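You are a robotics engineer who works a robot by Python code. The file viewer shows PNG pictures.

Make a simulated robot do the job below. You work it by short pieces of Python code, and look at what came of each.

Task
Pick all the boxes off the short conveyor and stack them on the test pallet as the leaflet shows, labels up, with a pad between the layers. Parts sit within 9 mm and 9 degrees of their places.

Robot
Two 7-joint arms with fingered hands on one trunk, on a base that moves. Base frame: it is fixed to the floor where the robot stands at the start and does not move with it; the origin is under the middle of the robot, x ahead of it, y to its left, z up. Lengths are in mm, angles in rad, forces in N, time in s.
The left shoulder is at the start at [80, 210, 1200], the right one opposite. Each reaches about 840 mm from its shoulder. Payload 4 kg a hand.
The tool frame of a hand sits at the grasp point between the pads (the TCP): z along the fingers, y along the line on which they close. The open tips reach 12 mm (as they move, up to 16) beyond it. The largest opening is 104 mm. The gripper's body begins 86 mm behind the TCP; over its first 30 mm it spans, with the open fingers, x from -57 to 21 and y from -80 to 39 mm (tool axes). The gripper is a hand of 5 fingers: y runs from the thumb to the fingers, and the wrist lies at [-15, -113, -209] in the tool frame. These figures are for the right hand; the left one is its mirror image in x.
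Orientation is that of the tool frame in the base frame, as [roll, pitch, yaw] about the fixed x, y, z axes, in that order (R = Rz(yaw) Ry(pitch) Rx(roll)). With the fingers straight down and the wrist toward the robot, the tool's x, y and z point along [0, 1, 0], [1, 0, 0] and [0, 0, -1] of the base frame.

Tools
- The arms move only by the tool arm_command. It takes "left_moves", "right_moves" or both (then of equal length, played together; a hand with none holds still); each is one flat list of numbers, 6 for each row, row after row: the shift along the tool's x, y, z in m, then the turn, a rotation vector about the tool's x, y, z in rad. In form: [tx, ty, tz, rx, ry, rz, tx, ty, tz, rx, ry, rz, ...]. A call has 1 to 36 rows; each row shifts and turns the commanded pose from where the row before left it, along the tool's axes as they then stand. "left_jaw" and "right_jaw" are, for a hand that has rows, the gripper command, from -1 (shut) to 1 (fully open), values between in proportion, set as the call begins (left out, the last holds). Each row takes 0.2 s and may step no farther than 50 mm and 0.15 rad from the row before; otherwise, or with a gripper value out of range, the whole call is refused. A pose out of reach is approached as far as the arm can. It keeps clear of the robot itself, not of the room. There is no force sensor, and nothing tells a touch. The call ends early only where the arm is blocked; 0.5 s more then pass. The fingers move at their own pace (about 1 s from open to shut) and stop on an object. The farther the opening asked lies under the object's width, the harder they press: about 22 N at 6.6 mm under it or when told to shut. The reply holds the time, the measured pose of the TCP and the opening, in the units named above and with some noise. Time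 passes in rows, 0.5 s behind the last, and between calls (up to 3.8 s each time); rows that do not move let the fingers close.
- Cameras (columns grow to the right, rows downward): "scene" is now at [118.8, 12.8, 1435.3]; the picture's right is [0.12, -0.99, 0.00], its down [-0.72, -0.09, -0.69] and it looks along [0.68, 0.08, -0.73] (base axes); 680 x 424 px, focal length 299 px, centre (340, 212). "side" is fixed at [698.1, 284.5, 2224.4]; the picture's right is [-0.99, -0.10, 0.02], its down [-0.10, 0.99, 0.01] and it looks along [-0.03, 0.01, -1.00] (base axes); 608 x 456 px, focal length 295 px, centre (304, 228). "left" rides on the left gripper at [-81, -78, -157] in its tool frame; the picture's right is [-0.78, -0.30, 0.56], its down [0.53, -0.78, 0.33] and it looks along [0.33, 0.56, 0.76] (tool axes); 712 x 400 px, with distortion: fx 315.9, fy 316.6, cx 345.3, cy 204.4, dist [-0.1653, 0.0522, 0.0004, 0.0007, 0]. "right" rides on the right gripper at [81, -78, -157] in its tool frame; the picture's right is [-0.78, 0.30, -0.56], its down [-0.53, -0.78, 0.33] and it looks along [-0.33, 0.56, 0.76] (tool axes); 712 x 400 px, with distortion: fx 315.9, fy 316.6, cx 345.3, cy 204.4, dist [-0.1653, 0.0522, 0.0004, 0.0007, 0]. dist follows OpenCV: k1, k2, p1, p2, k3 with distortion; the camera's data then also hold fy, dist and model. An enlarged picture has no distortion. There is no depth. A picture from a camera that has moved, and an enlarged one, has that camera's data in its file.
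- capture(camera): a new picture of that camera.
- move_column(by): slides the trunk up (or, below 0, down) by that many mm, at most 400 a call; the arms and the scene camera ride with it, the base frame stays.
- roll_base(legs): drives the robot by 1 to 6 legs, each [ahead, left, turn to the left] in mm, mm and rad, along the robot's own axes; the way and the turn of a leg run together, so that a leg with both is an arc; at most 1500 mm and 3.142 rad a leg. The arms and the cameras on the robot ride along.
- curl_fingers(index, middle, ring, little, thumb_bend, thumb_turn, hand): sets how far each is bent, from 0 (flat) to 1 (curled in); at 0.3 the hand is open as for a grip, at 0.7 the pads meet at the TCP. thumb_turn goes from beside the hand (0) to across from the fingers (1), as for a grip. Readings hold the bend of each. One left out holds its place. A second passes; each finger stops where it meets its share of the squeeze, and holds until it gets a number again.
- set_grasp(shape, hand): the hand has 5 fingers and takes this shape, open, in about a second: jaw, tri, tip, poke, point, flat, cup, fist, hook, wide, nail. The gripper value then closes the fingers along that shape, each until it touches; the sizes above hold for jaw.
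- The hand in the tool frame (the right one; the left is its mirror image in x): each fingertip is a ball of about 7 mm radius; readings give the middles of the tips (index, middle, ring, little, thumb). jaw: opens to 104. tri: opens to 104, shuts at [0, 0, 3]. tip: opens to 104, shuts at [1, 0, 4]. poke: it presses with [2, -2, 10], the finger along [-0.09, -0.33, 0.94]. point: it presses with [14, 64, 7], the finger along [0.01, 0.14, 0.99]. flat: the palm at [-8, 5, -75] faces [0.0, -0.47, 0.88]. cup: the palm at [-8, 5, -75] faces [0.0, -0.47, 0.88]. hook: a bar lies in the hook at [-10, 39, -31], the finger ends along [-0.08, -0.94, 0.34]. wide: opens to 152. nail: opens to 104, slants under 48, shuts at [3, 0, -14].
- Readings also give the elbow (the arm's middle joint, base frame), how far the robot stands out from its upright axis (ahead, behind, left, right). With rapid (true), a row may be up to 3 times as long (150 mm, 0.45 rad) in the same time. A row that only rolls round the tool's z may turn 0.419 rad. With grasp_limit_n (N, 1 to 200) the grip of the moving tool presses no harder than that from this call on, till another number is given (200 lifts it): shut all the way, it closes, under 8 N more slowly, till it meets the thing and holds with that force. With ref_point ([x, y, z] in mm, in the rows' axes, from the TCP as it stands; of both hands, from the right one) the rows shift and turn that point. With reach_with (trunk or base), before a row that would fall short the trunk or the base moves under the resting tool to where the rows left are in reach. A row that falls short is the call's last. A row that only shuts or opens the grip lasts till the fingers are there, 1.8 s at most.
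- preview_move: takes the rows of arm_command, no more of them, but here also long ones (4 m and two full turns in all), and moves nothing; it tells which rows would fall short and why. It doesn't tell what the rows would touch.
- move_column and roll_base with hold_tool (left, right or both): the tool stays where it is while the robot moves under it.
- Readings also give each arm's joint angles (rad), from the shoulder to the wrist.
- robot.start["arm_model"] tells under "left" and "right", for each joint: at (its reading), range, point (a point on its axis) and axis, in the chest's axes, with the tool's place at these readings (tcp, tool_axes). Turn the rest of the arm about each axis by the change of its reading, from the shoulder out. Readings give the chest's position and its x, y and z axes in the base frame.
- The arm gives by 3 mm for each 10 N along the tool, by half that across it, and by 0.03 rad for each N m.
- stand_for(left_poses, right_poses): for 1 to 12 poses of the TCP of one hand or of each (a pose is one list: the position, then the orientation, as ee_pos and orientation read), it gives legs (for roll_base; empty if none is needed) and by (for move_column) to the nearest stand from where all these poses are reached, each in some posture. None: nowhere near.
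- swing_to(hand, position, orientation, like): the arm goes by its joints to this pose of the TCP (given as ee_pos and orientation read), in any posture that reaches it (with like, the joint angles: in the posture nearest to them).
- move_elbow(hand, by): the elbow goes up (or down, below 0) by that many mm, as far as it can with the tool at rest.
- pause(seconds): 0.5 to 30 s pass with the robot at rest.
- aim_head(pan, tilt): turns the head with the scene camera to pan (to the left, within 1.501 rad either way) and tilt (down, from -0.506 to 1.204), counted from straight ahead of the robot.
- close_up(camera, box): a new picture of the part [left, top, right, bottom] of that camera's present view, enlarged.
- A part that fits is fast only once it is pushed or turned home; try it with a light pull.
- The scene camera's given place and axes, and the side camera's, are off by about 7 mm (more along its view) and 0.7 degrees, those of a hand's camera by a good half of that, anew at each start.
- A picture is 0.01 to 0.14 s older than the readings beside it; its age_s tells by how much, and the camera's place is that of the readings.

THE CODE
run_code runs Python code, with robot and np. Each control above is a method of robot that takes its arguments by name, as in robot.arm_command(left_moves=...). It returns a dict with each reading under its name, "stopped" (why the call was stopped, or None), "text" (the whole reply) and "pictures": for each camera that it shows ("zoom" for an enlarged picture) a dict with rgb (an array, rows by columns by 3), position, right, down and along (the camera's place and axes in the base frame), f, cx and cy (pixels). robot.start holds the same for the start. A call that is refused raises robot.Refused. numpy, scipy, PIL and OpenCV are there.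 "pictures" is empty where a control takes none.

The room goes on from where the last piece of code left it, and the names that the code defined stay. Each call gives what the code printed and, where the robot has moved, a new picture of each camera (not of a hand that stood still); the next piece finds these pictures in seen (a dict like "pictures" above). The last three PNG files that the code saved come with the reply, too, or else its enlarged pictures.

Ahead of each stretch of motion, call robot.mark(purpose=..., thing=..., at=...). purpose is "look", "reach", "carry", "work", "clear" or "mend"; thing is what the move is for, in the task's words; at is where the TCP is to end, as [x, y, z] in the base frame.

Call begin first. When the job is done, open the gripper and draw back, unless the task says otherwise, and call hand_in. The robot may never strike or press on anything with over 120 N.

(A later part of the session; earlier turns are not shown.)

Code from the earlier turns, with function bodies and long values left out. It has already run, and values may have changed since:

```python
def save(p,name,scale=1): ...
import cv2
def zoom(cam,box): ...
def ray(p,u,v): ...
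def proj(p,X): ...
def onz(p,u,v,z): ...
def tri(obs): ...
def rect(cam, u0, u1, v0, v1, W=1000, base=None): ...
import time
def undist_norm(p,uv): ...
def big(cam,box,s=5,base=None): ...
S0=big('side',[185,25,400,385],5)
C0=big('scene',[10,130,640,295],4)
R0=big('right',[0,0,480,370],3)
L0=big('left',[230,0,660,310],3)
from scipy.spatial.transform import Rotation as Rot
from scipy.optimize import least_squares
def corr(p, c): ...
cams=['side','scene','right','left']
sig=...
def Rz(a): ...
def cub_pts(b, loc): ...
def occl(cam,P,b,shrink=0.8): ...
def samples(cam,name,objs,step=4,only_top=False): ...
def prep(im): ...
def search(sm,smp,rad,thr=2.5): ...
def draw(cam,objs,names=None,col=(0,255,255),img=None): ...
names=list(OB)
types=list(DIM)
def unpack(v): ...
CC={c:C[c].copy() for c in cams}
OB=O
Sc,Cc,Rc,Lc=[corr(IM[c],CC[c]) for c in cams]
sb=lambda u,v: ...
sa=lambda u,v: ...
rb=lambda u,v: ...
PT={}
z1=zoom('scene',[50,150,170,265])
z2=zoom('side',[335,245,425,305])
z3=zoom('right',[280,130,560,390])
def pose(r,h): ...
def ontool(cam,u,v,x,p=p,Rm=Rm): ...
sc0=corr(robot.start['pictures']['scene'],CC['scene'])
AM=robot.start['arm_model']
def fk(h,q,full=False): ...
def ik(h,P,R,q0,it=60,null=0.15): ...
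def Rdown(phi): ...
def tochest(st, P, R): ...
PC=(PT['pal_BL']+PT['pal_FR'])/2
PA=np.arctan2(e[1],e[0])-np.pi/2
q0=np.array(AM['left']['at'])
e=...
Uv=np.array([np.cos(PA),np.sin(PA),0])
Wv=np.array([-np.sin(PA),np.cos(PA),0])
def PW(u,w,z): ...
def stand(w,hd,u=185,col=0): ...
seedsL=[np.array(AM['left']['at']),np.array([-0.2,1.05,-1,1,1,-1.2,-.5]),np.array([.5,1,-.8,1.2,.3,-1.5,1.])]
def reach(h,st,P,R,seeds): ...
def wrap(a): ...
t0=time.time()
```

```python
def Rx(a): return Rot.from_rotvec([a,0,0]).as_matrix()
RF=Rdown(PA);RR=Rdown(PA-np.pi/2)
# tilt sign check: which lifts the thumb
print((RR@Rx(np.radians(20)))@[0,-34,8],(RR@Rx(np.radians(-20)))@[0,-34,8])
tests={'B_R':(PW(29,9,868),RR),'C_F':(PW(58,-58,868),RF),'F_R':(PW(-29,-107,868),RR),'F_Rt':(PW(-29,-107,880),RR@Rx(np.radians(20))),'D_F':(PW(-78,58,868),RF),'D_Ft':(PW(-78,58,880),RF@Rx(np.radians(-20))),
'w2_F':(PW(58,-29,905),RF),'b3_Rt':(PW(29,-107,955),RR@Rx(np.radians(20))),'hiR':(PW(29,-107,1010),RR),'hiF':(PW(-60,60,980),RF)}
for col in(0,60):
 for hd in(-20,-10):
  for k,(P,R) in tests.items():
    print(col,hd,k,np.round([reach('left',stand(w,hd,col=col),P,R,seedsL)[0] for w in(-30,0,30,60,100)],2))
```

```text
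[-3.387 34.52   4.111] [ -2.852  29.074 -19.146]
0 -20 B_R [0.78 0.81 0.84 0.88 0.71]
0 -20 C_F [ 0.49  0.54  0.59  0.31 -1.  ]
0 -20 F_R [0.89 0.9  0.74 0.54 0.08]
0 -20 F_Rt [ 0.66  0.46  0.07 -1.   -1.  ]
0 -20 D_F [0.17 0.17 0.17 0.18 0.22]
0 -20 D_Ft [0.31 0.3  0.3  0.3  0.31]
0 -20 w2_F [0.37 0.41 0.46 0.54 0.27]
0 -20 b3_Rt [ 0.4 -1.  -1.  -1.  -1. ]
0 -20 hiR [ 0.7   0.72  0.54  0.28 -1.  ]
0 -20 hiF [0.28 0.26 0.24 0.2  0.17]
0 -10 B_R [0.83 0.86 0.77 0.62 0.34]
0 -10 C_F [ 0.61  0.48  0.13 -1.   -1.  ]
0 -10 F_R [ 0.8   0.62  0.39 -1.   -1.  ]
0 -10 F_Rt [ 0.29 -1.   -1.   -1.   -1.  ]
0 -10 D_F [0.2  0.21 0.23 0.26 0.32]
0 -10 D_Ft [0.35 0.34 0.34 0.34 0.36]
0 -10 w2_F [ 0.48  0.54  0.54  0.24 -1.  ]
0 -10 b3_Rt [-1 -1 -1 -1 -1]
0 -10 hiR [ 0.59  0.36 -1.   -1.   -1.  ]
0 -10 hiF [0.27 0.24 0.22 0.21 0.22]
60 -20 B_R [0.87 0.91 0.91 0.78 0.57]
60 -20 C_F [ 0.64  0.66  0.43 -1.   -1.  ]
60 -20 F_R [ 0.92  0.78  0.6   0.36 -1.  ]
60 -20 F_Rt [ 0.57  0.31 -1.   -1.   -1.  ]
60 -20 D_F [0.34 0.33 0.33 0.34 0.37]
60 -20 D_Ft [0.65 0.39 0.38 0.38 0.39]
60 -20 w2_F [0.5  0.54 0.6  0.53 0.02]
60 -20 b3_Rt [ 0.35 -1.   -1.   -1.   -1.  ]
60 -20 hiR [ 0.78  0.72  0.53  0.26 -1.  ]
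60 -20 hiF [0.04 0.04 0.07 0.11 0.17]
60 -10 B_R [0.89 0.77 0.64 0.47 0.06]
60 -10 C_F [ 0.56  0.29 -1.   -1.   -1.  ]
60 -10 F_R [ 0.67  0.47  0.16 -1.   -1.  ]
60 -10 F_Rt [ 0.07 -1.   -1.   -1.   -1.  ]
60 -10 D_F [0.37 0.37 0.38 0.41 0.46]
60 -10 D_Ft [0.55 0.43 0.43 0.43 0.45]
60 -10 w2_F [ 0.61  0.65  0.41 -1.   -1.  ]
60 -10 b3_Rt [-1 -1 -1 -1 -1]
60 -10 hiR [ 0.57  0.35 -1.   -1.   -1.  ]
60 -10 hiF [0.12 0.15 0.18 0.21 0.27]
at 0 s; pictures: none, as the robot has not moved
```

```python
def tipsW(r,h):
    p,Rm=pose(r,h); return np.array(r[h+'_fingertips'])@Rm.T+p
def ballpts(cam,c,rad=7,n=40):
    d=c-cam['position'];d=d/np.linalg.norm(d);a=np.cross(d,[0.1,0.2,1]);a/=np.linalg.norm(a);b=np.cross(d,a);t=np.linspace(0,2*np.pi,n,endpoint=False)
    return proj(cam,c+rad*(np.cos(t)[:,None]*a+np.sin(t)[:,None]*b))
def tipcrop(cam,cs,half=22,out=330):
    u=proj(cam,cs[0])[0]; dist=(cs[0]-cam['position'])@cam['along']; hp=half*cam['f']/dist; k=out/(2*hp)
    M=np.array([[k,0,out/2-k*u[0]],[0,k,out/2-k*u[1]]]); im=cv2.warpAffine(cam['rgb'],M,(out,out),flags=cv2.INTER_CUBIC)
    im=(255*(im/255.)**.7).astype(np.uint8)
    for c in cs:
        for q in ballpts(cam,c): cv2.circle(im,tuple(np.round(M@[*q,1]).astype(int).tolist()),1,(255,0,0),-1)
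    return im
tl,tr=tipsW(robot.start,'left'),tipsW(robot.start,'right')
L0b=big('left',[280,140,420,395],4); L0bc=corr(L0b,CC['left'])
row1=np.hstack([tipcrop(Cc,tl[[0,1,2]]),tipcrop(Cc,tl[[4]]),tipcrop(Sc,tl[[0,1,2]]),tipcrop(Sc,tr[[0,1,2]])])
row2=np.hstack([tipcrop(Rc,tr[[0,1,2]]),tipcrop(Rc,tr[[4]]),tipcrop(L0bc,tl[[0,1,2]]),tipcrop(L0bc,tl[[4]])])
save(np.vstack([row1,row2]),'a.png')
```

```text
at 0 s; pictures: a.png
```

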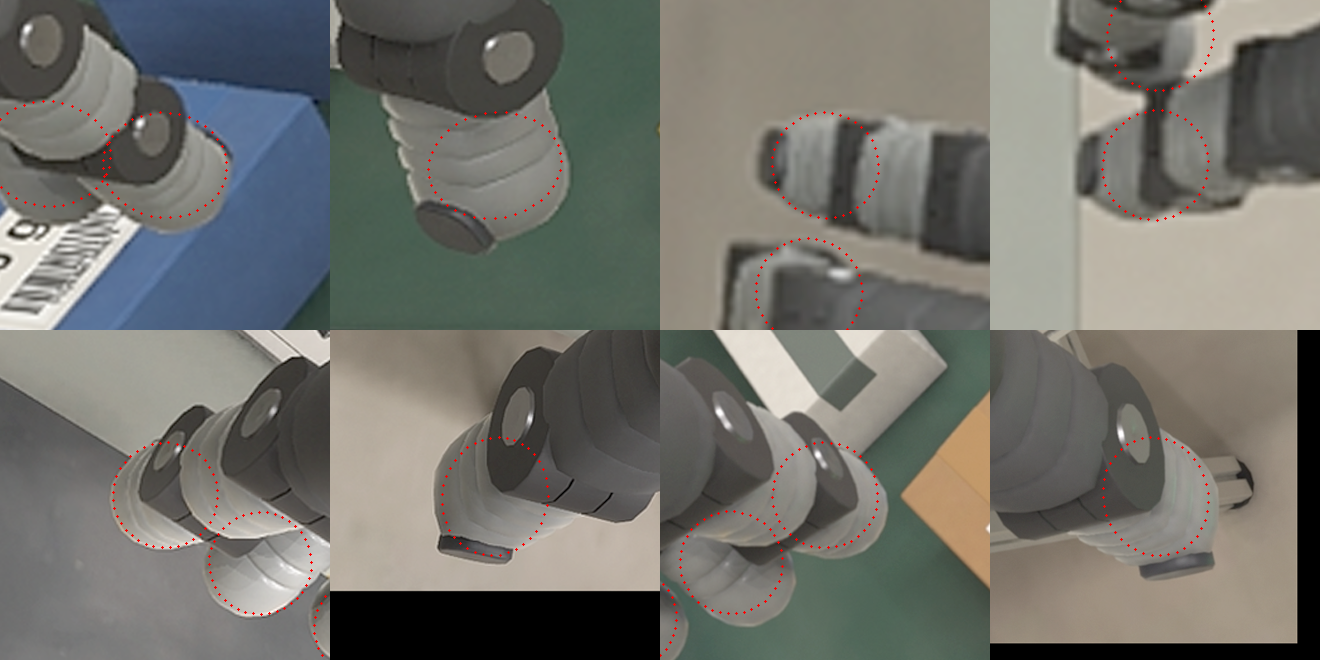

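```python
R00=Rdown(0)
def v2R(v): return Rot.from_euler('ZYX',v[3:6]).as_matrix()@R00
def R2v(P,R): return np.r_[P,Rot.from_matrix(R@R00.T).as_euler('ZYX')]
LAST={'r':robot.start}; LOG=[]
def cur(h): return R2v(*pose(LAST['r'],h))
def note(r):
    if 'left_ee_pos' in r: LAST['r']=r; LOG.append({k:v for k,v in r.items() if k!='pictures'})
    if r.get('stopped'): print('STOPPED:',r['stopped'])
    return r
def dense(wps,blend):
    wps=[np.array(w,float) for w in wps]; out=[wps[0]]
    ln=lambda a,b:max(np.linalg.norm((a-b)[:3]),300*np.linalg.norm((a-b)[3:]),1e-6)
    for i in range(1,len(wps)-1):
        a,b,c=wps[i-1:i+2]; r=blend[i-1] if hasattr(blend,'__len__') else blend
        f0=min(r/ln(a,b),.5 if i>1 else .9);f1=min(r/ln(b,c),.5 if i<len(wps)-2 else .9)
        p=b+(a-b)*f0;q=b+(c-b)*f1
        out+=list(np.linspace(out[-1],p,25)[1:])
        t=np.linspace(0,1,25)[1:,None]; out+=list((1-t)**2*p+2*t*(1-t)*b+t*t*q)
    out+=list(np.linspace(out[-1],wps[-1],25)[1:]); return np.array(out)
def timed(D,vmax=1.,a0=.35,a1=.3,n=None):
    Rs=Rot.from_euler('ZYX',D[:,3:6]); dr=(Rs[1:]*Rs[:-1].inv()).magnitude()
    ds=np.maximum(np.linalg.norm(np.diff(D[:,:3],axis=0),axis=1)/47,dr/.14)+1e-9; S=np.r_[0,np.cumsum(ds)]
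    for m in range(n or 1,200):
        k=np.arange(m); st=np.minimum(np.minimum((k+.6)*a0,(m-k-.5)*a1),vmax)
        if st.sum()>=S[-1]: break
    s=np.cumsum(st)/st.sum()*S[-1]
    return np.stack([np.interp(s,S,D[:,j]) for j in range(6)],1)
def torows(v0,V):
    rows=[];P,R=v0[:3],v2R(v0)
    for v in V:
        R2=v2R(v); rows.append(np.r_[R.T@(v[:3]-P)/1000,Rot.from_matrix(R.T@R2).as_rotvec()]);P,R=v[:3],R2
    return np.array(rows)
def plan(h,wps,blend=40,v0=None,**k):
    v0=cur(h) if v0 is None else v0
    V=timed(dense([v0]+list(wps),blend),**k); return V,torows(v0,V)
def jawv(mm): return float(np.clip(mm/52-1,-1,1))
def flat(rows): return [round(float(x),6) for x in np.ravel(rows)]
def prev(h,rows):
    r=robot.preview_move(**{h+'_moves':flat(rows)}); return r['text']
def show(h):
    r=LAST['r'];v=cur(h);print(h,'t',r['clock'],v[:3].round(1),np.degrees(v[3:]).round(2),'w',r[h+'_grip_width'],'q',r[h+'_joint angles'],'elb',r[h+'_elbow'])
def run(h,rows,jaw=None,**k):
    for i in range(0,len(rows),36):
        a={h+'_moves':flat(rows[i:i+36])}
        if jaw is not None and i==0: a[h+'_jaw']=jawv(jaw)
        r=note(robot.arm_command(**a,**k))
        if r.get('stopped'): break
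    return r
def go(h,wps,jaw=None,blend=40,**k):
    V,rows=plan(h,wps,blend,**k); r=run(h,rows,jaw); e=cur(h)-V[-1]
    print(len(rows),'rows; err',e[:3].round(1),np.degrees(e[3:]).round(2)); show(h); return r
robot.mark(purpose='reach',thing='first brown box (stand nearer to conveyor and pallet)',at=[690,172,880])
r=note(robot.roll_base(legs=[[185,15,-0.349]])); print(r['text'])
```

```text
clock: 2.3
left_ee_pos: [717.5, 232.1, 1065.7]
left_orientation: [-3.138, 0.002, 1.223]
left_grip_width: 103.6
left_shape: jaw
left_bend: [0.3, 0.3, 0.3, 0.3, 0.3, 0.97]
left_fingertips: [[-5.7, 58.8, 3.4], [11.3, 59.3, 3.7], [28.1, 59.5, 0.3], [42.7, 56.9, -19.0], [-0.1, -58.7, 2.3]]
left_joint angles: [1.114, 0.925, -0.401, 1.881, 0.859, -2.014, -0.099]
left_elbow: [488.9, 314.7, 1006.3]
right_ee_pos: [640.2, -244.7, 1096.1]
right_orientation: [-3.14, 0.001, 1.225]
right_grip_width: 103.6
right_shape: jaw
right_bend: [0.3, 0.3, 0.3, 0.3, 0.3, 0.97]
right_fingertips: [[6.8, 58.5, 3.0], [-10.7, 59.4, 3.9], [-27.8, 58.2, 0.5], [-43.9, 57.6, -19.6], [0.1, -58.9, 2.0]]
right_joint angles: [-0.716, 1.049, 0.384, 1.747, -0.639, -2.004, -0.089]
right_elbow: [419.1, -143.0, 1032.5]
trunk travel left (down, up): [-575.0, 265.0]
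robot x, y, heading: [185.6, -17.7, -0.344]
stands out: [583.0, 270.0, 492.0, 299.0]
chest position: [187.4, -16.8, 1200.4]
chest axes: [[0.9411, -0.3381, -0.0023], [0.3381, 0.9411, -0.0014], [0.0027, 0.0005, 1.0]]
head pan, tilt: [0.124, 0.812]
at 2 s; pictures: scene, right, left, side
```

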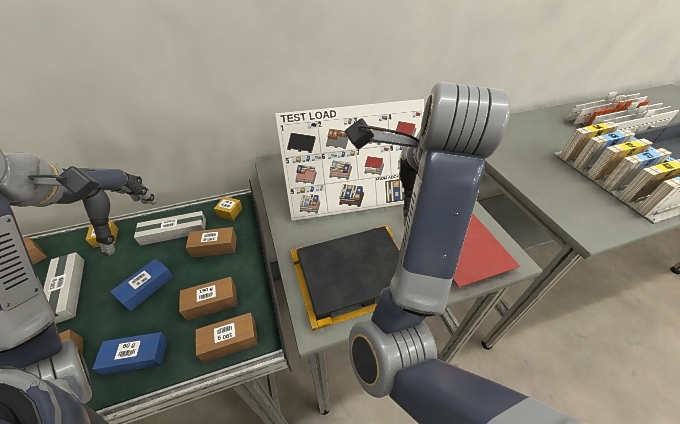

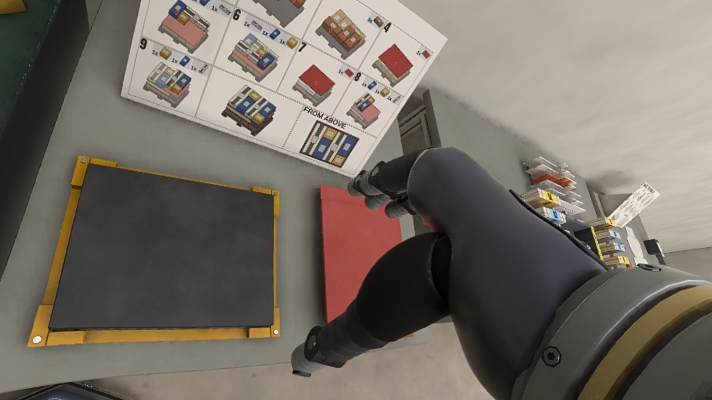

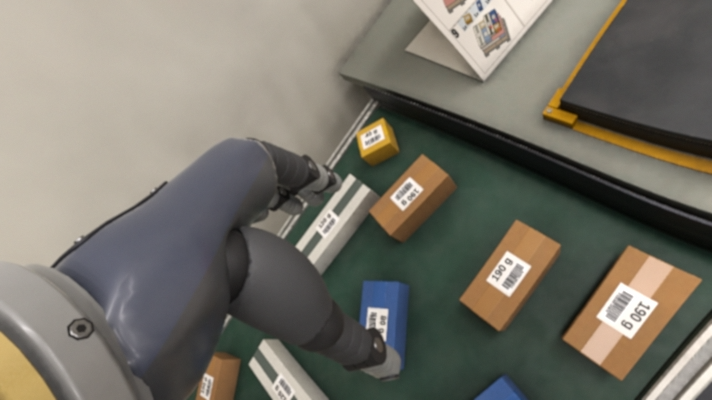

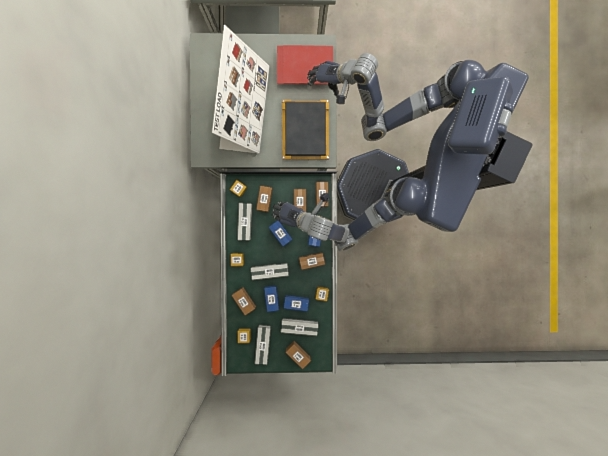

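```python
C1=big('scene',[60,190,530,400],3); L1=big('left',[240,0,712,400],2.5); R1=big('right',[0,100,420,380],3)
VIEWS=[(S0,None),(C0,None),(R0,None),(L0,None),(C1,None),(L1,None),(R1,None)]
b=OB['br2']; ph=wrap(b[2]-np.pi/2)
def graspv(b,ph,off=-5,z=None,depth=11,tipz=8):
    R=Rdown(ph); P=np.array([b[0],b[1],b[3]+b[6]-depth+tipz])+R[:,0]*off
    return np.r_[P,ph,0,0]
g=graspv(b,ph); pre=g+[0,0,45,0,0,0]; print(pre)
VL,rl=plan('left',[pre+[0,0,50,0,0,0],pre])
park=np.array([470,-500,970,PA,np.radians(-45),0])
VR,rr=plan('right',[park]); print(len(rl),len(rr))
print(prev('left',rl)); print(prev('right',rr))
save(rect('right',0.45,1.02,0.33,1.0,1000,base=seen['right']),'a.png')
```

```text
[691.033 166.879 882.621   0.108   0.      0.   ]
8 11
every row is in reach
left fingertips at the last pose, as now bent (base frame): [[748.0, 168.0, 880.0], [748.0, 185.0, 879.0], [747.0, 202.0, 883.0], [742.0, 216.0, 902.0], [632.0, 161.0, 881.0]]
every row is in reach
right fingertips at the last pose, as now bent (base frame): [[512.0, -490.0, 1008.0], [515.0, -507.0, 1008.0], [514.0, -524.0, 1011.0], [501.0, -540.0, 1023.0], [430.0, -504.0, 926.0]]
at 2 s; pictures: scene, side, a.png
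```

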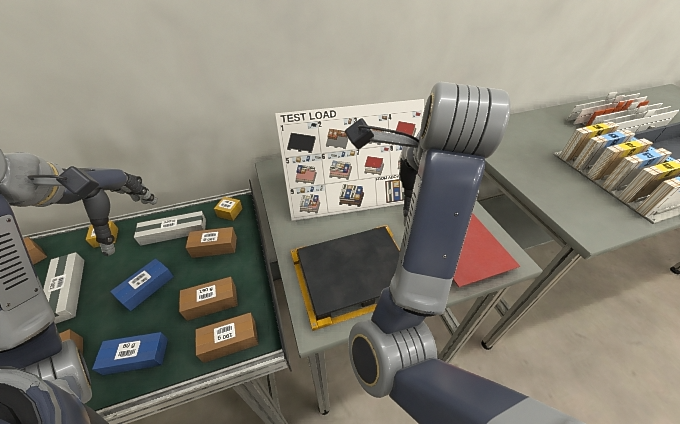

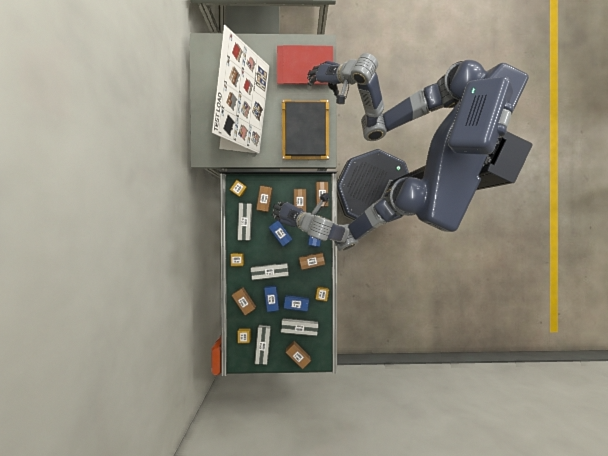

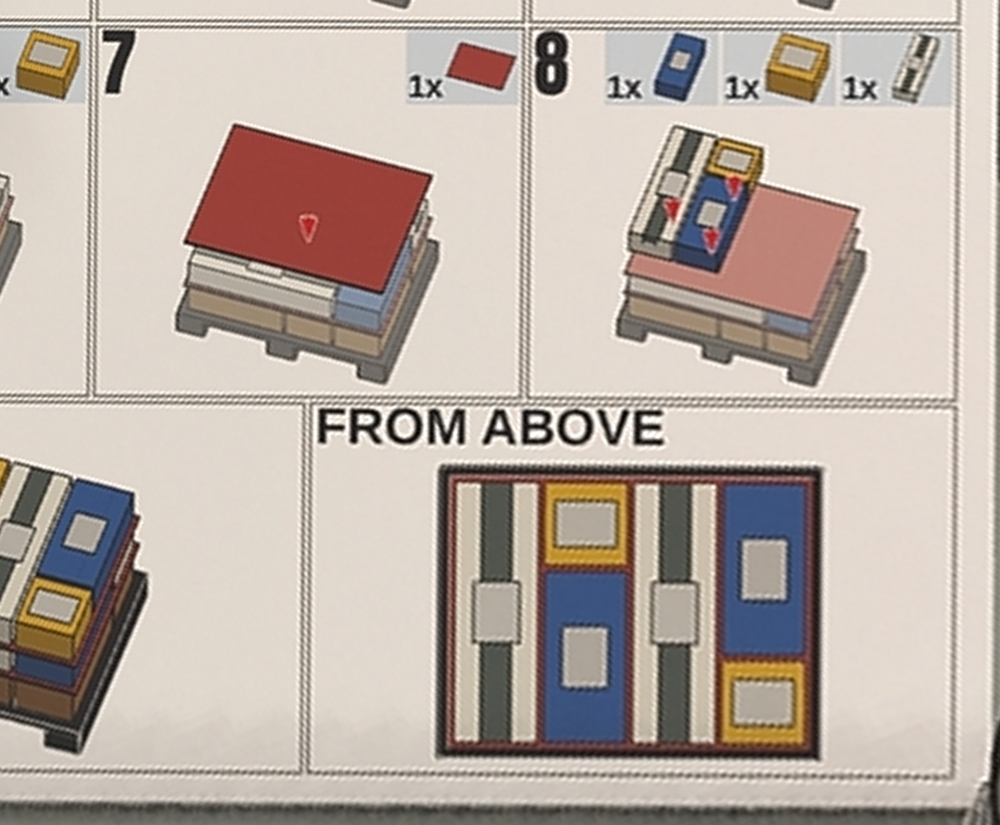

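```python
VL,rl=plan('left',[pre+[0,0,50,0,0,0],pre],n=len(rr))
robot.mark(purpose='reach',thing='first brown box',at=list(map(float,g[:3])))
r=note(robot.arm_command(left_moves=flat(rl),right_moves=flat(rr),left_jaw=jawv(78),right_jaw=1.0))
show('left');show('right');print(cur('left')-pre, r['left_fingertips'], r['left_bend'],r['chest position'])
```

```text
left t 5.5 [690.2 169.1 882.9] [ 6.43 -0.15  0.34] w 79.7 q [1.382, 0.216, -1.061, 2.091, 0.073, -1.552, 0.209] elb [343.3, 206.9, 901.7]
right t 5.5 [ 470.5 -500.   969.8] [  5.45 -45.01  -0.24] w 103.9 q [0.065, 0.365, 1.19, 1.81, 1.159, -1.836, -1.239] elb [286.4, -265.1, 917.0]
[-0.833  2.221  0.279  0.004 -0.003  0.006] [[-6.6, 45.8, 3.8], [10.6, 45.7, 4.0], [26.8, 46.5, -0.5], [42.0, 46.2, -14.4], [-0.4, -46.2, 3.1]] [0.4, 0.4, 0.4, 0.42, 0.39, 0.99] [186.4, -17.8, 1199.2]
at 6 s; pictures: scene, right, left, side
```

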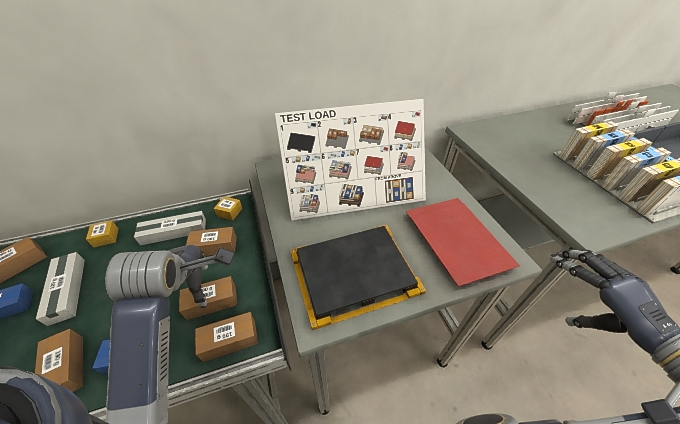

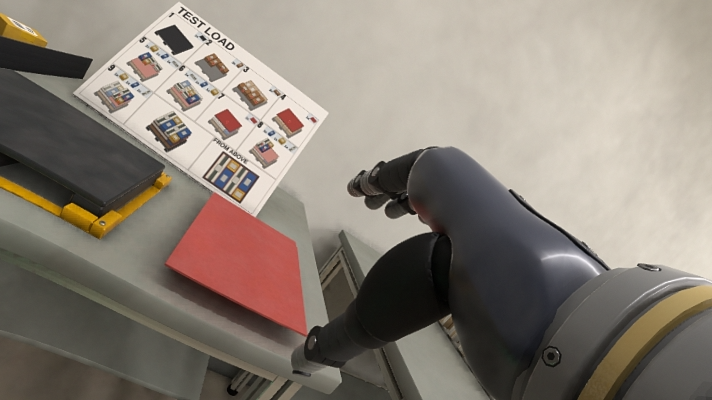

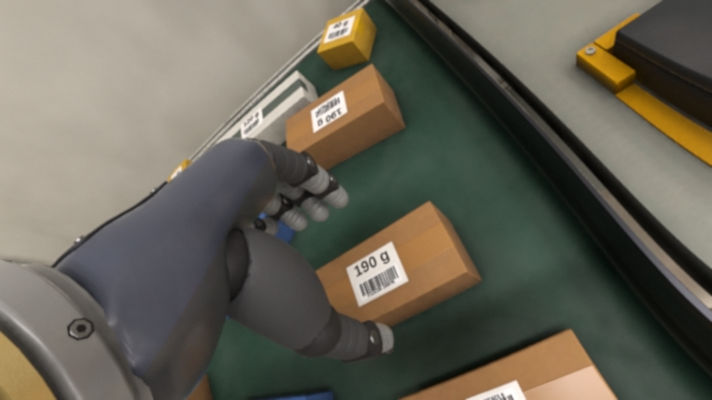

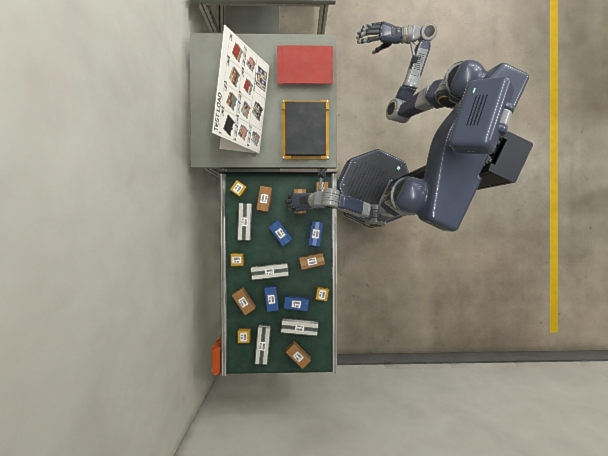

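```python
C2=big('scene',[0,190,660,400],3); L2=big('left',[230,0,712,400],2.5); R2=big('right',[0,20,340,350],3)
for n_,im in dict(S0=S0,C0=C0,R0=R0,L0=L0,C1=C1,L1=L1,R1=R1,C2=C2,L2=L2,R2=R2).items(): im['id']=n_
VIEWS=[S0,C0,R0,L0,C1,L1,R1,C2,L2,R2]
padc=(PT['pad_FL']+PT['pad_FR']+PT['pad_BL']+PT['pad_BR'])/4; e=PT['pad_BL']-PT['pad_FL']
EX={'pal':np.array([PC[0],PC[1],PA+np.pi/2,827-6,248,190,6.]),
    'pad1':np.array([padc[0],padc[1],np.arctan2(e[1],e[0]),821,236,177,3.]),
    'pad2':np.array([padc[0]+28.3,padc[1]+2.8,np.arctan2(e[1],e[0]),818,236,177,3.])}
def bundle(VIEWS,OB,EX,CC,rads=(6,4,3,2.5),vs=(.6,.0015)):
    names=list(OB); ex=list(EX); nv=len(VIEWS)
    def unpack(v):
        C={c:v[6*i:6*i+6] for i,c in enumerate(cams)}; D={t:v[24+3*i:27+3*i] for i,t in enumerate(types)}
        O={k:np.array([*v[37+3*i:40+3*i],v[36],*D[k[:2]]]) for i,k in enumerate(names)}; j=37+3*len(names)
        for i,k in enumerate(ex): O[k]=np.array([*v[j+6*i:j+6*i+6],EX[k][6]])
        j+=6*len(ex); return C,O,v[j:].reshape(nv,6)
    D={t:[OB[k][4:7] for k in names if k[:2]==t][0] for t in types}
    v=np.r_[np.concatenate([CC[c] for c in cams]),np.concatenate([D[t] for t in types]),OB[names[0]][3],np.concatenate([OB[k][:3] for k in names]),np.concatenate([EX[k][:6] for k in ex]),np.zeros(6*nv)]
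    for rad in rads:
        C,O,dV=unpack(v); M=[]
        for i,im in enumerate(VIEWS):
            cam=corr(im,C[im['cam']]+dV[i]); sm=prep(im)
            for k in O:
                m=search(sm,samples(cam,k,O,step=6,only_top=(k in ex)),rad)
                if len(m)>5: M.append((i,k,*[np.array([x[j] for x in m]) for j in range(4)]))
        def res(v):
            C,O,dV=unpack(v); cm=[corr(im,C[im['cam']]+dV[i]) for i,im in enumerate(VIEWS)]
            r=[((proj(cm[i],cub_pts(O[k],loc))-uv)*n).sum(1)*w for i,k,loc,uv,n,w in M]
            r=np.concatenate(r); r=np.sign(r)*np.sqrt(np.log1p((r/.8)**2))*.8
            return np.concatenate([r]+[C[c]/sig[c]*1.5 for c in cams]+[(dV/([vs[0]]*3+[vs[1]]*3)).ravel()*1.5])
        s=least_squares(res,v,x_scale='jac',max_nfev=8); v=s.x
        print(rad,len(s.fun),np.median(np.abs(s.fun)))
    return unpack(v)
t0=time.time()
C,O,dV=bundle(VIEWS,OB,EX,CC); print(time.time()-t0)
for c in cams: print(c,C[c])
print(dV)
for k in O: print(k,O[k], (O[k]-{**OB,**EX}[k])[:2])
save(draw(corr(L2,C['left']+dV[8]),O),'a.png',.8); save(draw(corr(R2,C['right']+dV[9]),O),'b.png'); save(draw(corr(C2,C['scene']+dV[7]),O),'c.png',.8)
```

```text
6 9629 0.1939052050812684
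4 13274 0.2442121198749791
3 10436 0.1971536274063095
2.5 15693 0.10575538767934783
86.34291386604309
side [1.192 3.05  2.599 0.004 0.003 0.003]
scene [ -2.059  -6.576 -14.901   0.014   0.004   0.002]
right [ 0.425 -0.722 -0.627 -0.002 -0.002 -0.001]
left [-0.171  2.568  8.303 -0.003  0.001 -0.002]
[[ 0.017  0.044  0.012  0.     0.     0.   ]
 [-0.038  0.104 -0.148  0.    -0.     0.   ]
 [ 0.109  0.109 -0.529 -0.001  0.     0.001]
 [ 0.425 -0.254 -0.027  0.002 -0.001 -0.001]
 [-0.029 -0.305  0.345 -0.     0.    -0.   ]
 [ 0.113  0.04  -0.05  -0.002  0.001  0.001]
 [ 0.076 -0.24   0.449  0.001 -0.001  0.001]
 [ 0.038  0.107 -0.263  0.     0.    -0.   ]
 [-0.544  0.317  0.196 -0.     0.    -0.   ]
 [-0.168  0.103  0.071 -0.001  0.    -0.002]]
br1 [588.739 128.937   1.681 798.645 111.62   53.831  43.465] [-1.065  0.805]
br2 [689.203 172.56    1.678 798.645 111.62   53.831  43.465] [-1.292  0.71 ]
br3 [856.661 176.398   1.5   798.645 111.62   53.831  43.465] [-1.568  0.676]
br4 [605.804 446.742  -2.828 798.645 111.62   53.831  43.465] [-1.116  0.15 ]
br5 [907.228 665.683   2.251 798.645 111.62   53.831  43.465] [-1.77  -0.499]
br6 [627.412 897.302   2.454 798.645 111.62   53.831  43.465] [-1.161 -1.16 ]
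bl1 [600.389 317.042   1.512 798.645 111.588  53.726  34.415] [-0.984  0.419]
bl2 [766.418 330.373   2.305 798.645 111.588  53.726  34.415] [-1.378  0.359]
bl3 [778.175 643.043   1.785 798.645 111.588  53.726  34.415] [-1.493 -0.377]
bl4 [659.894 654.814   3.105 798.645 111.588  53.726  34.415] [-1.226 -0.396]
wh1 [939.17  292.255   1.626 798.645 169.866  54.116  34.533] [-1.675  0.293]
wh2 [799.65  515.182  -2.937 798.645 169.866  54.116  34.533] [-1.486 -0.109]
wh3 [633.363 766.816  -3.145 798.645 169.866  54.116  34.533] [-1.189 -0.738]
wh4 [799.221 866.242   1.579 798.645 169.866  54.116  34.533] [-1.497 -1.03 ]
ye1 [982.951 139.318   2.611 798.645  53.777  53.7    34.451] [-1.721  0.681]
ye2 [957.494 473.592  -3.02  798.645  53.777  53.7    34.451] [-1.808  0.014]
ye3 [542.586 599.012   1.494 798.645  53.777  53.7    34.451] [-0.924 -0.224]
ye4 [891.267 830.993   1.664 798.645  53.777  53.7    34.451] [-1.827 -0.922]
pal [ 695.703 -173.983    1.671  823.778  247.605  189.743    6.   ] [-0.65   1.151]
pad1 [ 713.006 -474.168    0.102  822.067  235.994  178.023    3.   ] [-0.77   0.899]
pad2 [ 25434.089   2123.497      0.105    819.958 -49422.251    176.828      3.   ] [24692.013  2595.764]
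at 6 s; pictures: a.png, b.png, c.png
```

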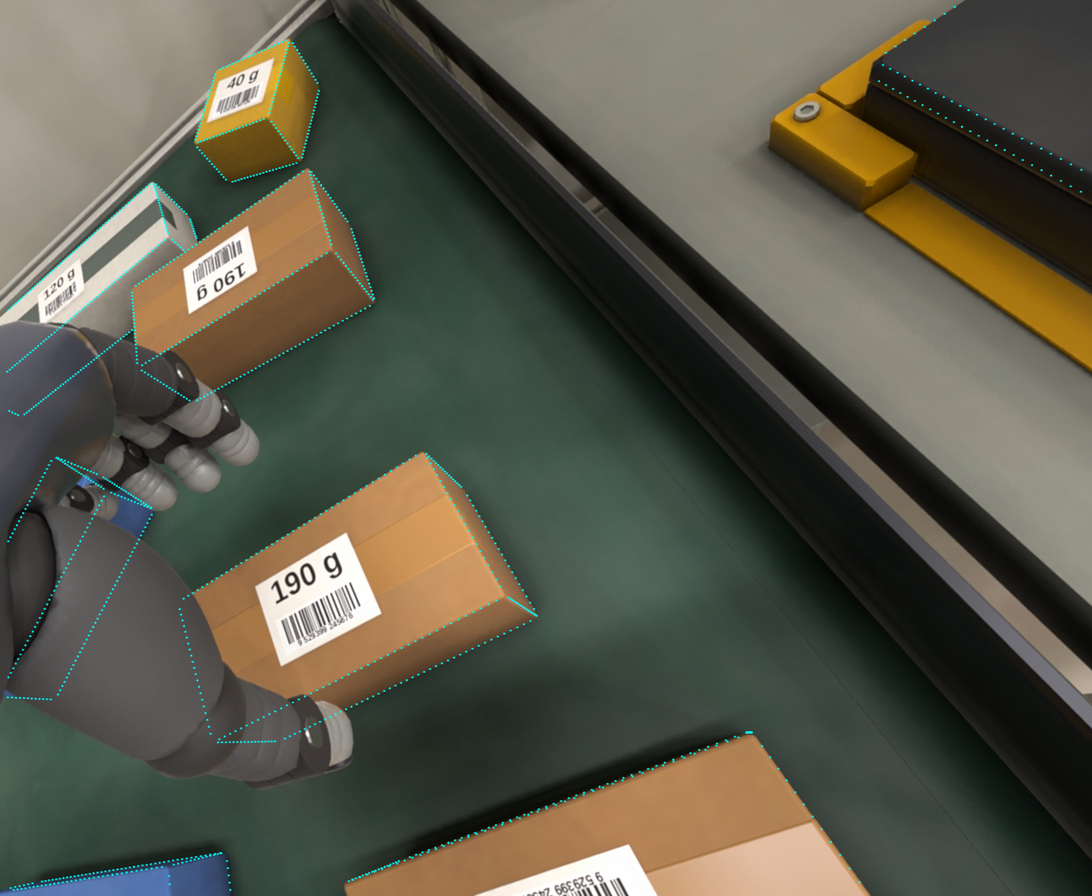

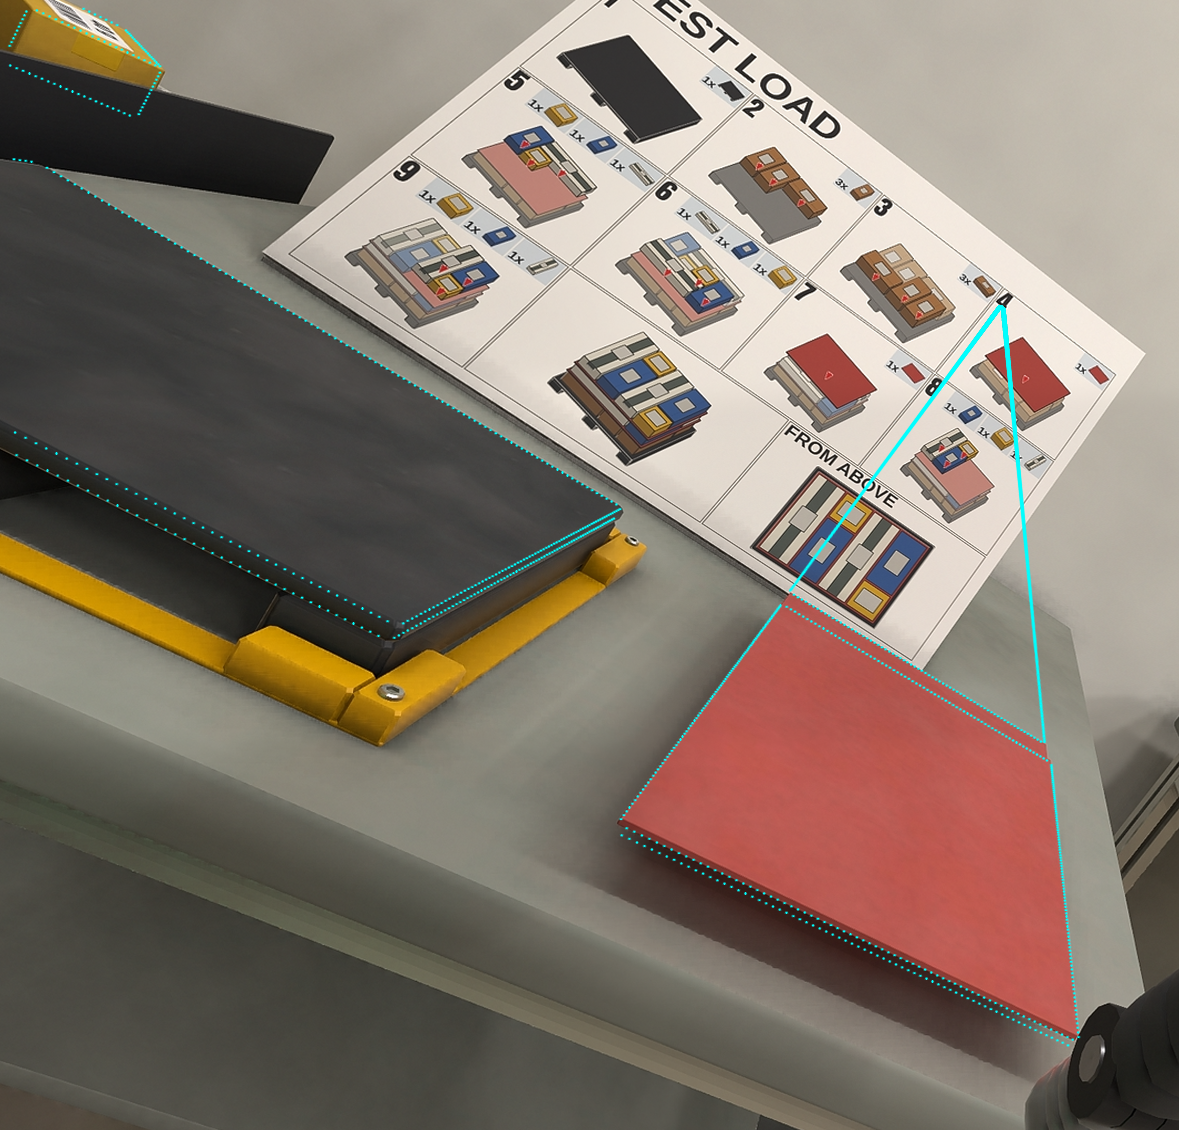

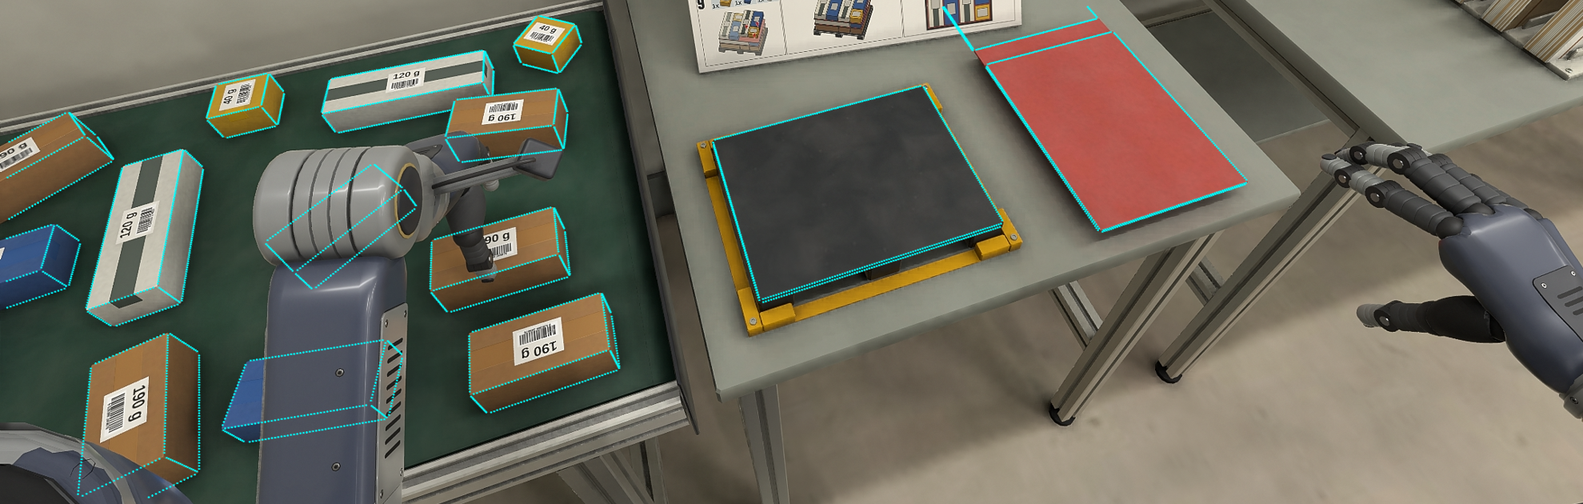

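```python
CC={c:C[c].copy() for c in cams}; OB={k:O[k].copy() for k in names}
EX={'pal':O['pal'].copy(),'pad1':O['pad1'].copy()}
EX['pad2']=O['pad1'].copy(); EX['pad2'][:2]+=[28.3,2.9]; EX['pad2'][3]-=3
PC=np.array([*O['pal'][:2],O['pal'][3]+6]); PA=O['pal'][2]-np.pi/2
Uv=np.array([np.cos(PA),np.sin(PA),0]);Wv=np.array([-np.sin(PA),np.cos(PA),0]); print(PC,np.degrees(PA))
def graspv(b,ph,off=-5,depth=11,tipz=4):
    R=Rdown(ph); P=np.array([b[0],b[1],b[3]+b[6]-depth+tipz])+R[:,0]*off
    return np.r_[P,ph,0,0]
def grip(h,mm,**k):
    r=note(robot.arm_command(**{h+'_moves':[0]*6,h+'_jaw':jawv(mm)},**k)); show(h); print(r[h+'_fingertips'],r[h+'_bend']); return r
b=OB['br2']; g=graspv(b,wrap(b[2]-np.pi/2))
go('left',[g],vmax=.5)
grip('left',46)
Lg=big('left',[230,100,600,400],3); save(Lg,'a.png')
```

```text
[ 695.703 -173.983  829.778] 5.769659714724068
4 rows; err [-0.1 -1.4 -0.7] [ 0.27  0.09 -0.17]
left t 6.8 [689.6 166.2 834.4] [ 6.43  0.09 -0.17] w 79.7 q [1.454, 0.016, -1.051, 2.004, -0.019, -1.368, 0.058] elb [312.7, 157.0, 899.6]
left t 8.3 [689.9 166.  834.5] [ 6.43 -0.03 -0.17] w 45.6 q [1.454, 0.014, -1.051, 2.004, -0.019, -1.365, 0.056] elb [312.7, 157.0, 899.6]
[[-5.7, 30.0, 4.0], [11.2, 31.1, 4.0], [27.0, 23.0, -0.2], [42.0, 25.7, -12.2], [0.1, -34.4, 2.4]] [0.52, 0.52, 0.58, 0.58, 0.53, 1.0]
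at 8 s; pictures: scene, left, side, a.png
```

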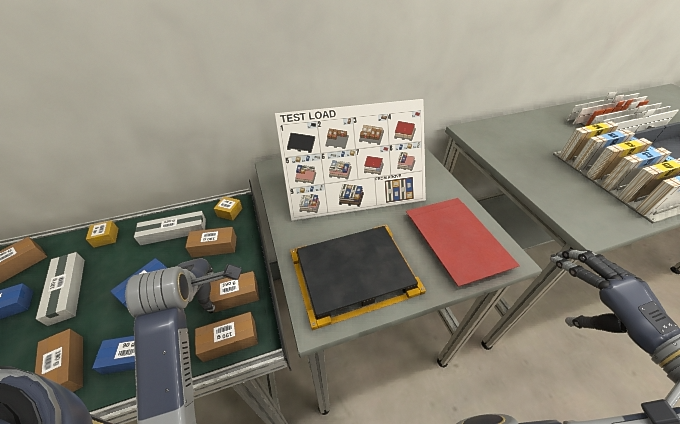

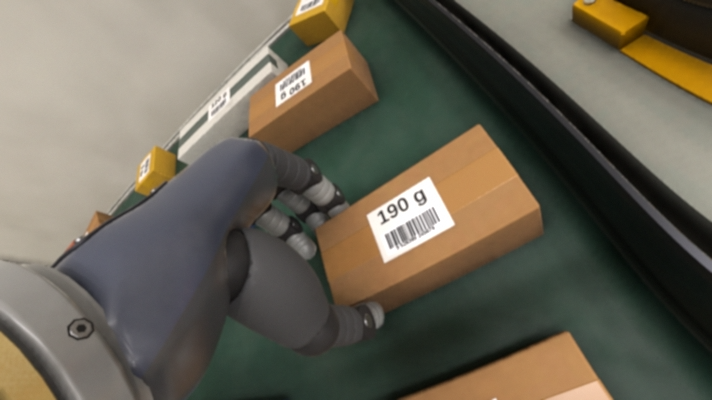

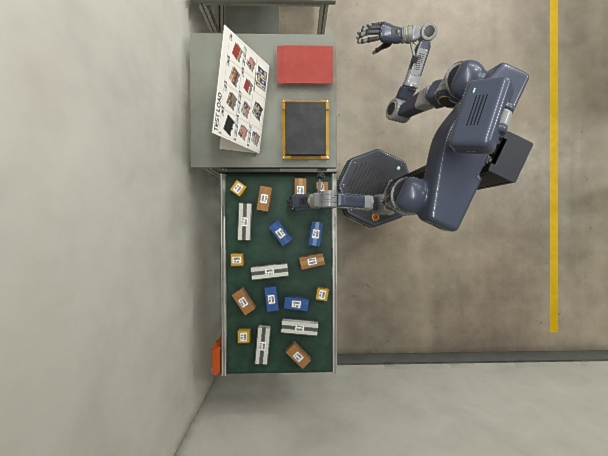

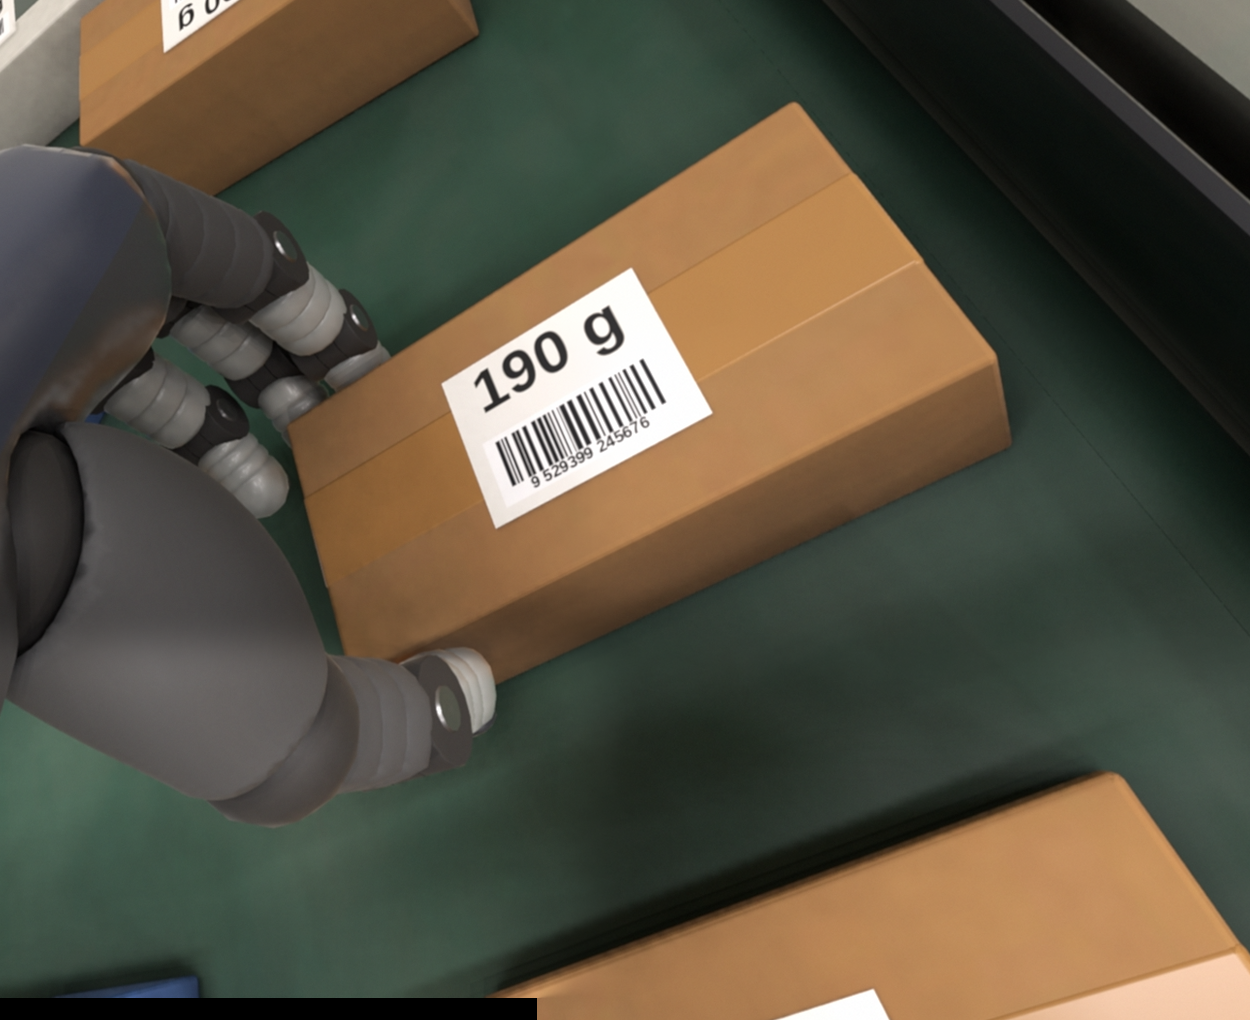

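```python
def fitobj(views,b0,others={},free=(0,1,2),rads=(10,6,3,2.5),top=False,prior=None):
    b=np.array(b0,float); free=list(free)
    for rad in rads:
        M=[]
        for cam in views:
            m=search(prep(cam),samples(cam,'_',{**others,'_':b},step=3,only_top=top),rad)
            if len(m)>5: M.append((cam,*[np.array([x[j] for x in m]) for j in range(4)]))
        def res(v):
            bb=b.copy();bb[free]=v
            r=np.concatenate([((proj(cam,cub_pts(bb,loc))-uv)*n).sum(1)*w for cam,loc,uv,n,w in M])
            return np.r_[r,(v-np.array(b0)[free])/np.array([20,20,.3,20,5,5,5])[free]]
        s=least_squares(res,b[free],loss='cauchy',f_scale=max(1,rad/3),x_scale='jac'); b[free]=s.x
    return b,len(s.fun),float(np.mean(np.abs(s.fun)<1))
def cv_(im): return corr(im,CC[im['cam']])
Lgc=cv_(Lg); P=np.array([onz(Lgc,u,v,842.1) for u,v in[(795,102),(997,355),(290,422)]]); print(P)
b0=OB['br2'].copy(); b0[:2]=((P[1]+P[2])/2)[:2]
Sg=cv_(big('side',[225,165,345,260],5))
b,n,f=fitobj([Lgc],b0,free=(0,1,2,3)); print(b,n,f,b-OB['br2'])
save(draw(Sg,{**OB,'br2':b}),'a.png',1.5); save(draw(Lgc,{**OB,'br2':b}),'b.png',.7)
print(LOG[-2]['text']); print(LOG[-1]['text'])
```

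```text
[[724.019  67.41  842.1  ]
 [671.399  62.856 842.1  ]
 [715.614 177.801 842.1  ]]
[692.697 120.904   1.651 799.477 111.62   53.831  43.465] 164 0.7926829268292683 [  3.493 -51.656  -0.027   0.832   0.      0.      0.   ]
clock: 6.8
left_ee_pos: [689.6, 166.2, 834.4]
left_orientation: [-3.14, 0.003, 1.683]
left_grip_width: 79.7
left_shape: jaw
left_bend: [0.4, 0.4, 0.4, 0.42, 0.39, 0.99]
left_fingertips: [[-6.6, 45.8, 3.8], [10.6, 45.7, 4.0], [26.8, 46.5, -0.5], [42.0, 46.2, -14.4], [-0.4, -46.2, 3.1]]
left_joint angles: [1.454, 0.016, -1.051, 2.004, -0.019, -1.368, 0.058]
left_elbow: [312.7, 157.0, 899.6]
right_ee_pos: [470.5, -500.0, 969.3]
right_orientation: [2.356, 0.003, 1.663]
right_grip_width: 103.9
right_shape: jaw
right_bend: [0.3, 0.3, 0.3, 0.3, 0.3, 0.97]
right_fingertips: [[6.8, 58.5, 3.0], [-10.7, 59.4, 3.9], [-27.8, 58.2, 0.5], [-43.9, 57.6, -19.6], [0.1, -58.9, 2.0]]
right_joint angles: [0.065, 0.363, 1.19, 1.808, 1.159, -1.834, -1.239]
right_elbow: [286.4, -265.1, 917.0]
left joints allow a turn about the tool's z of: [3.84, -1.047]
trunk travel left (down, up): [-575.0, 265.0]
robot x, y, heading: [185.5, -17.7, -0.344]
stands out: [494.0, 270.0, 411.0, 525.0]
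chest position: [186.4, -17.9, 1199.2]
chest axes: [[0.9412, -0.338, -0.0016], [0.338, 0.9412, 0.0001], [0.0015, -0.0007, 1.0]]
head pan, tilt: [0.124, 0.812]
clock: 8.3
left_ee_pos: [689.9, 166.0, 834.5]
left_orientation: [3.141, 0.003, 1.683]
left_grip_width: 45.6
left_shape: jaw
left_bend: [0.52, 0.52, 0.58, 0.58, 0.53, 1.0]
left_fingertips: [[-5.7, 30.0, 4.0], [11.2, 31.1, 4.0], [27.0, 23.0, -0.2], [42.0, 25.7, -12.2], [0.1, -34.4, 2.4]]
left_joint angles: [1.454, 0.014, -1.051, 2.004, -0.019, -1.365, 0.056]
left_elbow: [312.7, 157.0, 899.6]
right_ee_pos: [470.6, -500.2, 969.3]
right_orientation: [2.356, 0.003, 1.663]
right_grip_width: 103.9
right_shape: jaw
right_bend: [0.3, 0.3, 0.3, 0.3, 0.3, 0.97]
right_fingertips: [[6.8, 58.5, 3.0], [-10.7, 59.4, 3.9], [-27.8, 58.2, 0.5], [-43.9, 57.6, -19.6], [0.1, -58.9, 2.0]]
right_joint angles: [0.065, 0.363, 1.19, 1.808, 1.159, -1.834, -1.239]
right_elbow: [286.4, -265.1, 917.0]
left joints allow a turn about the tool's z of: [3.84, -1.047]
trunk travel left (down, up): [-575.0, 265.0]
robot x, y, heading: [185.5, -17.7, -0.344]
stands out: [494.0, 270.0, 413.0, 525.0]
chest position: [186.5, -18.0, 1199.2]
chest axes: [[0.9411, -0.338, -0.0018], [0.338, 0.9411, 0.0002], [0.0016, -0.0008, 1.0]]
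head pan, tilt: [0.124, 0.812]
at 8 s; pictures: a.png, b.png
```

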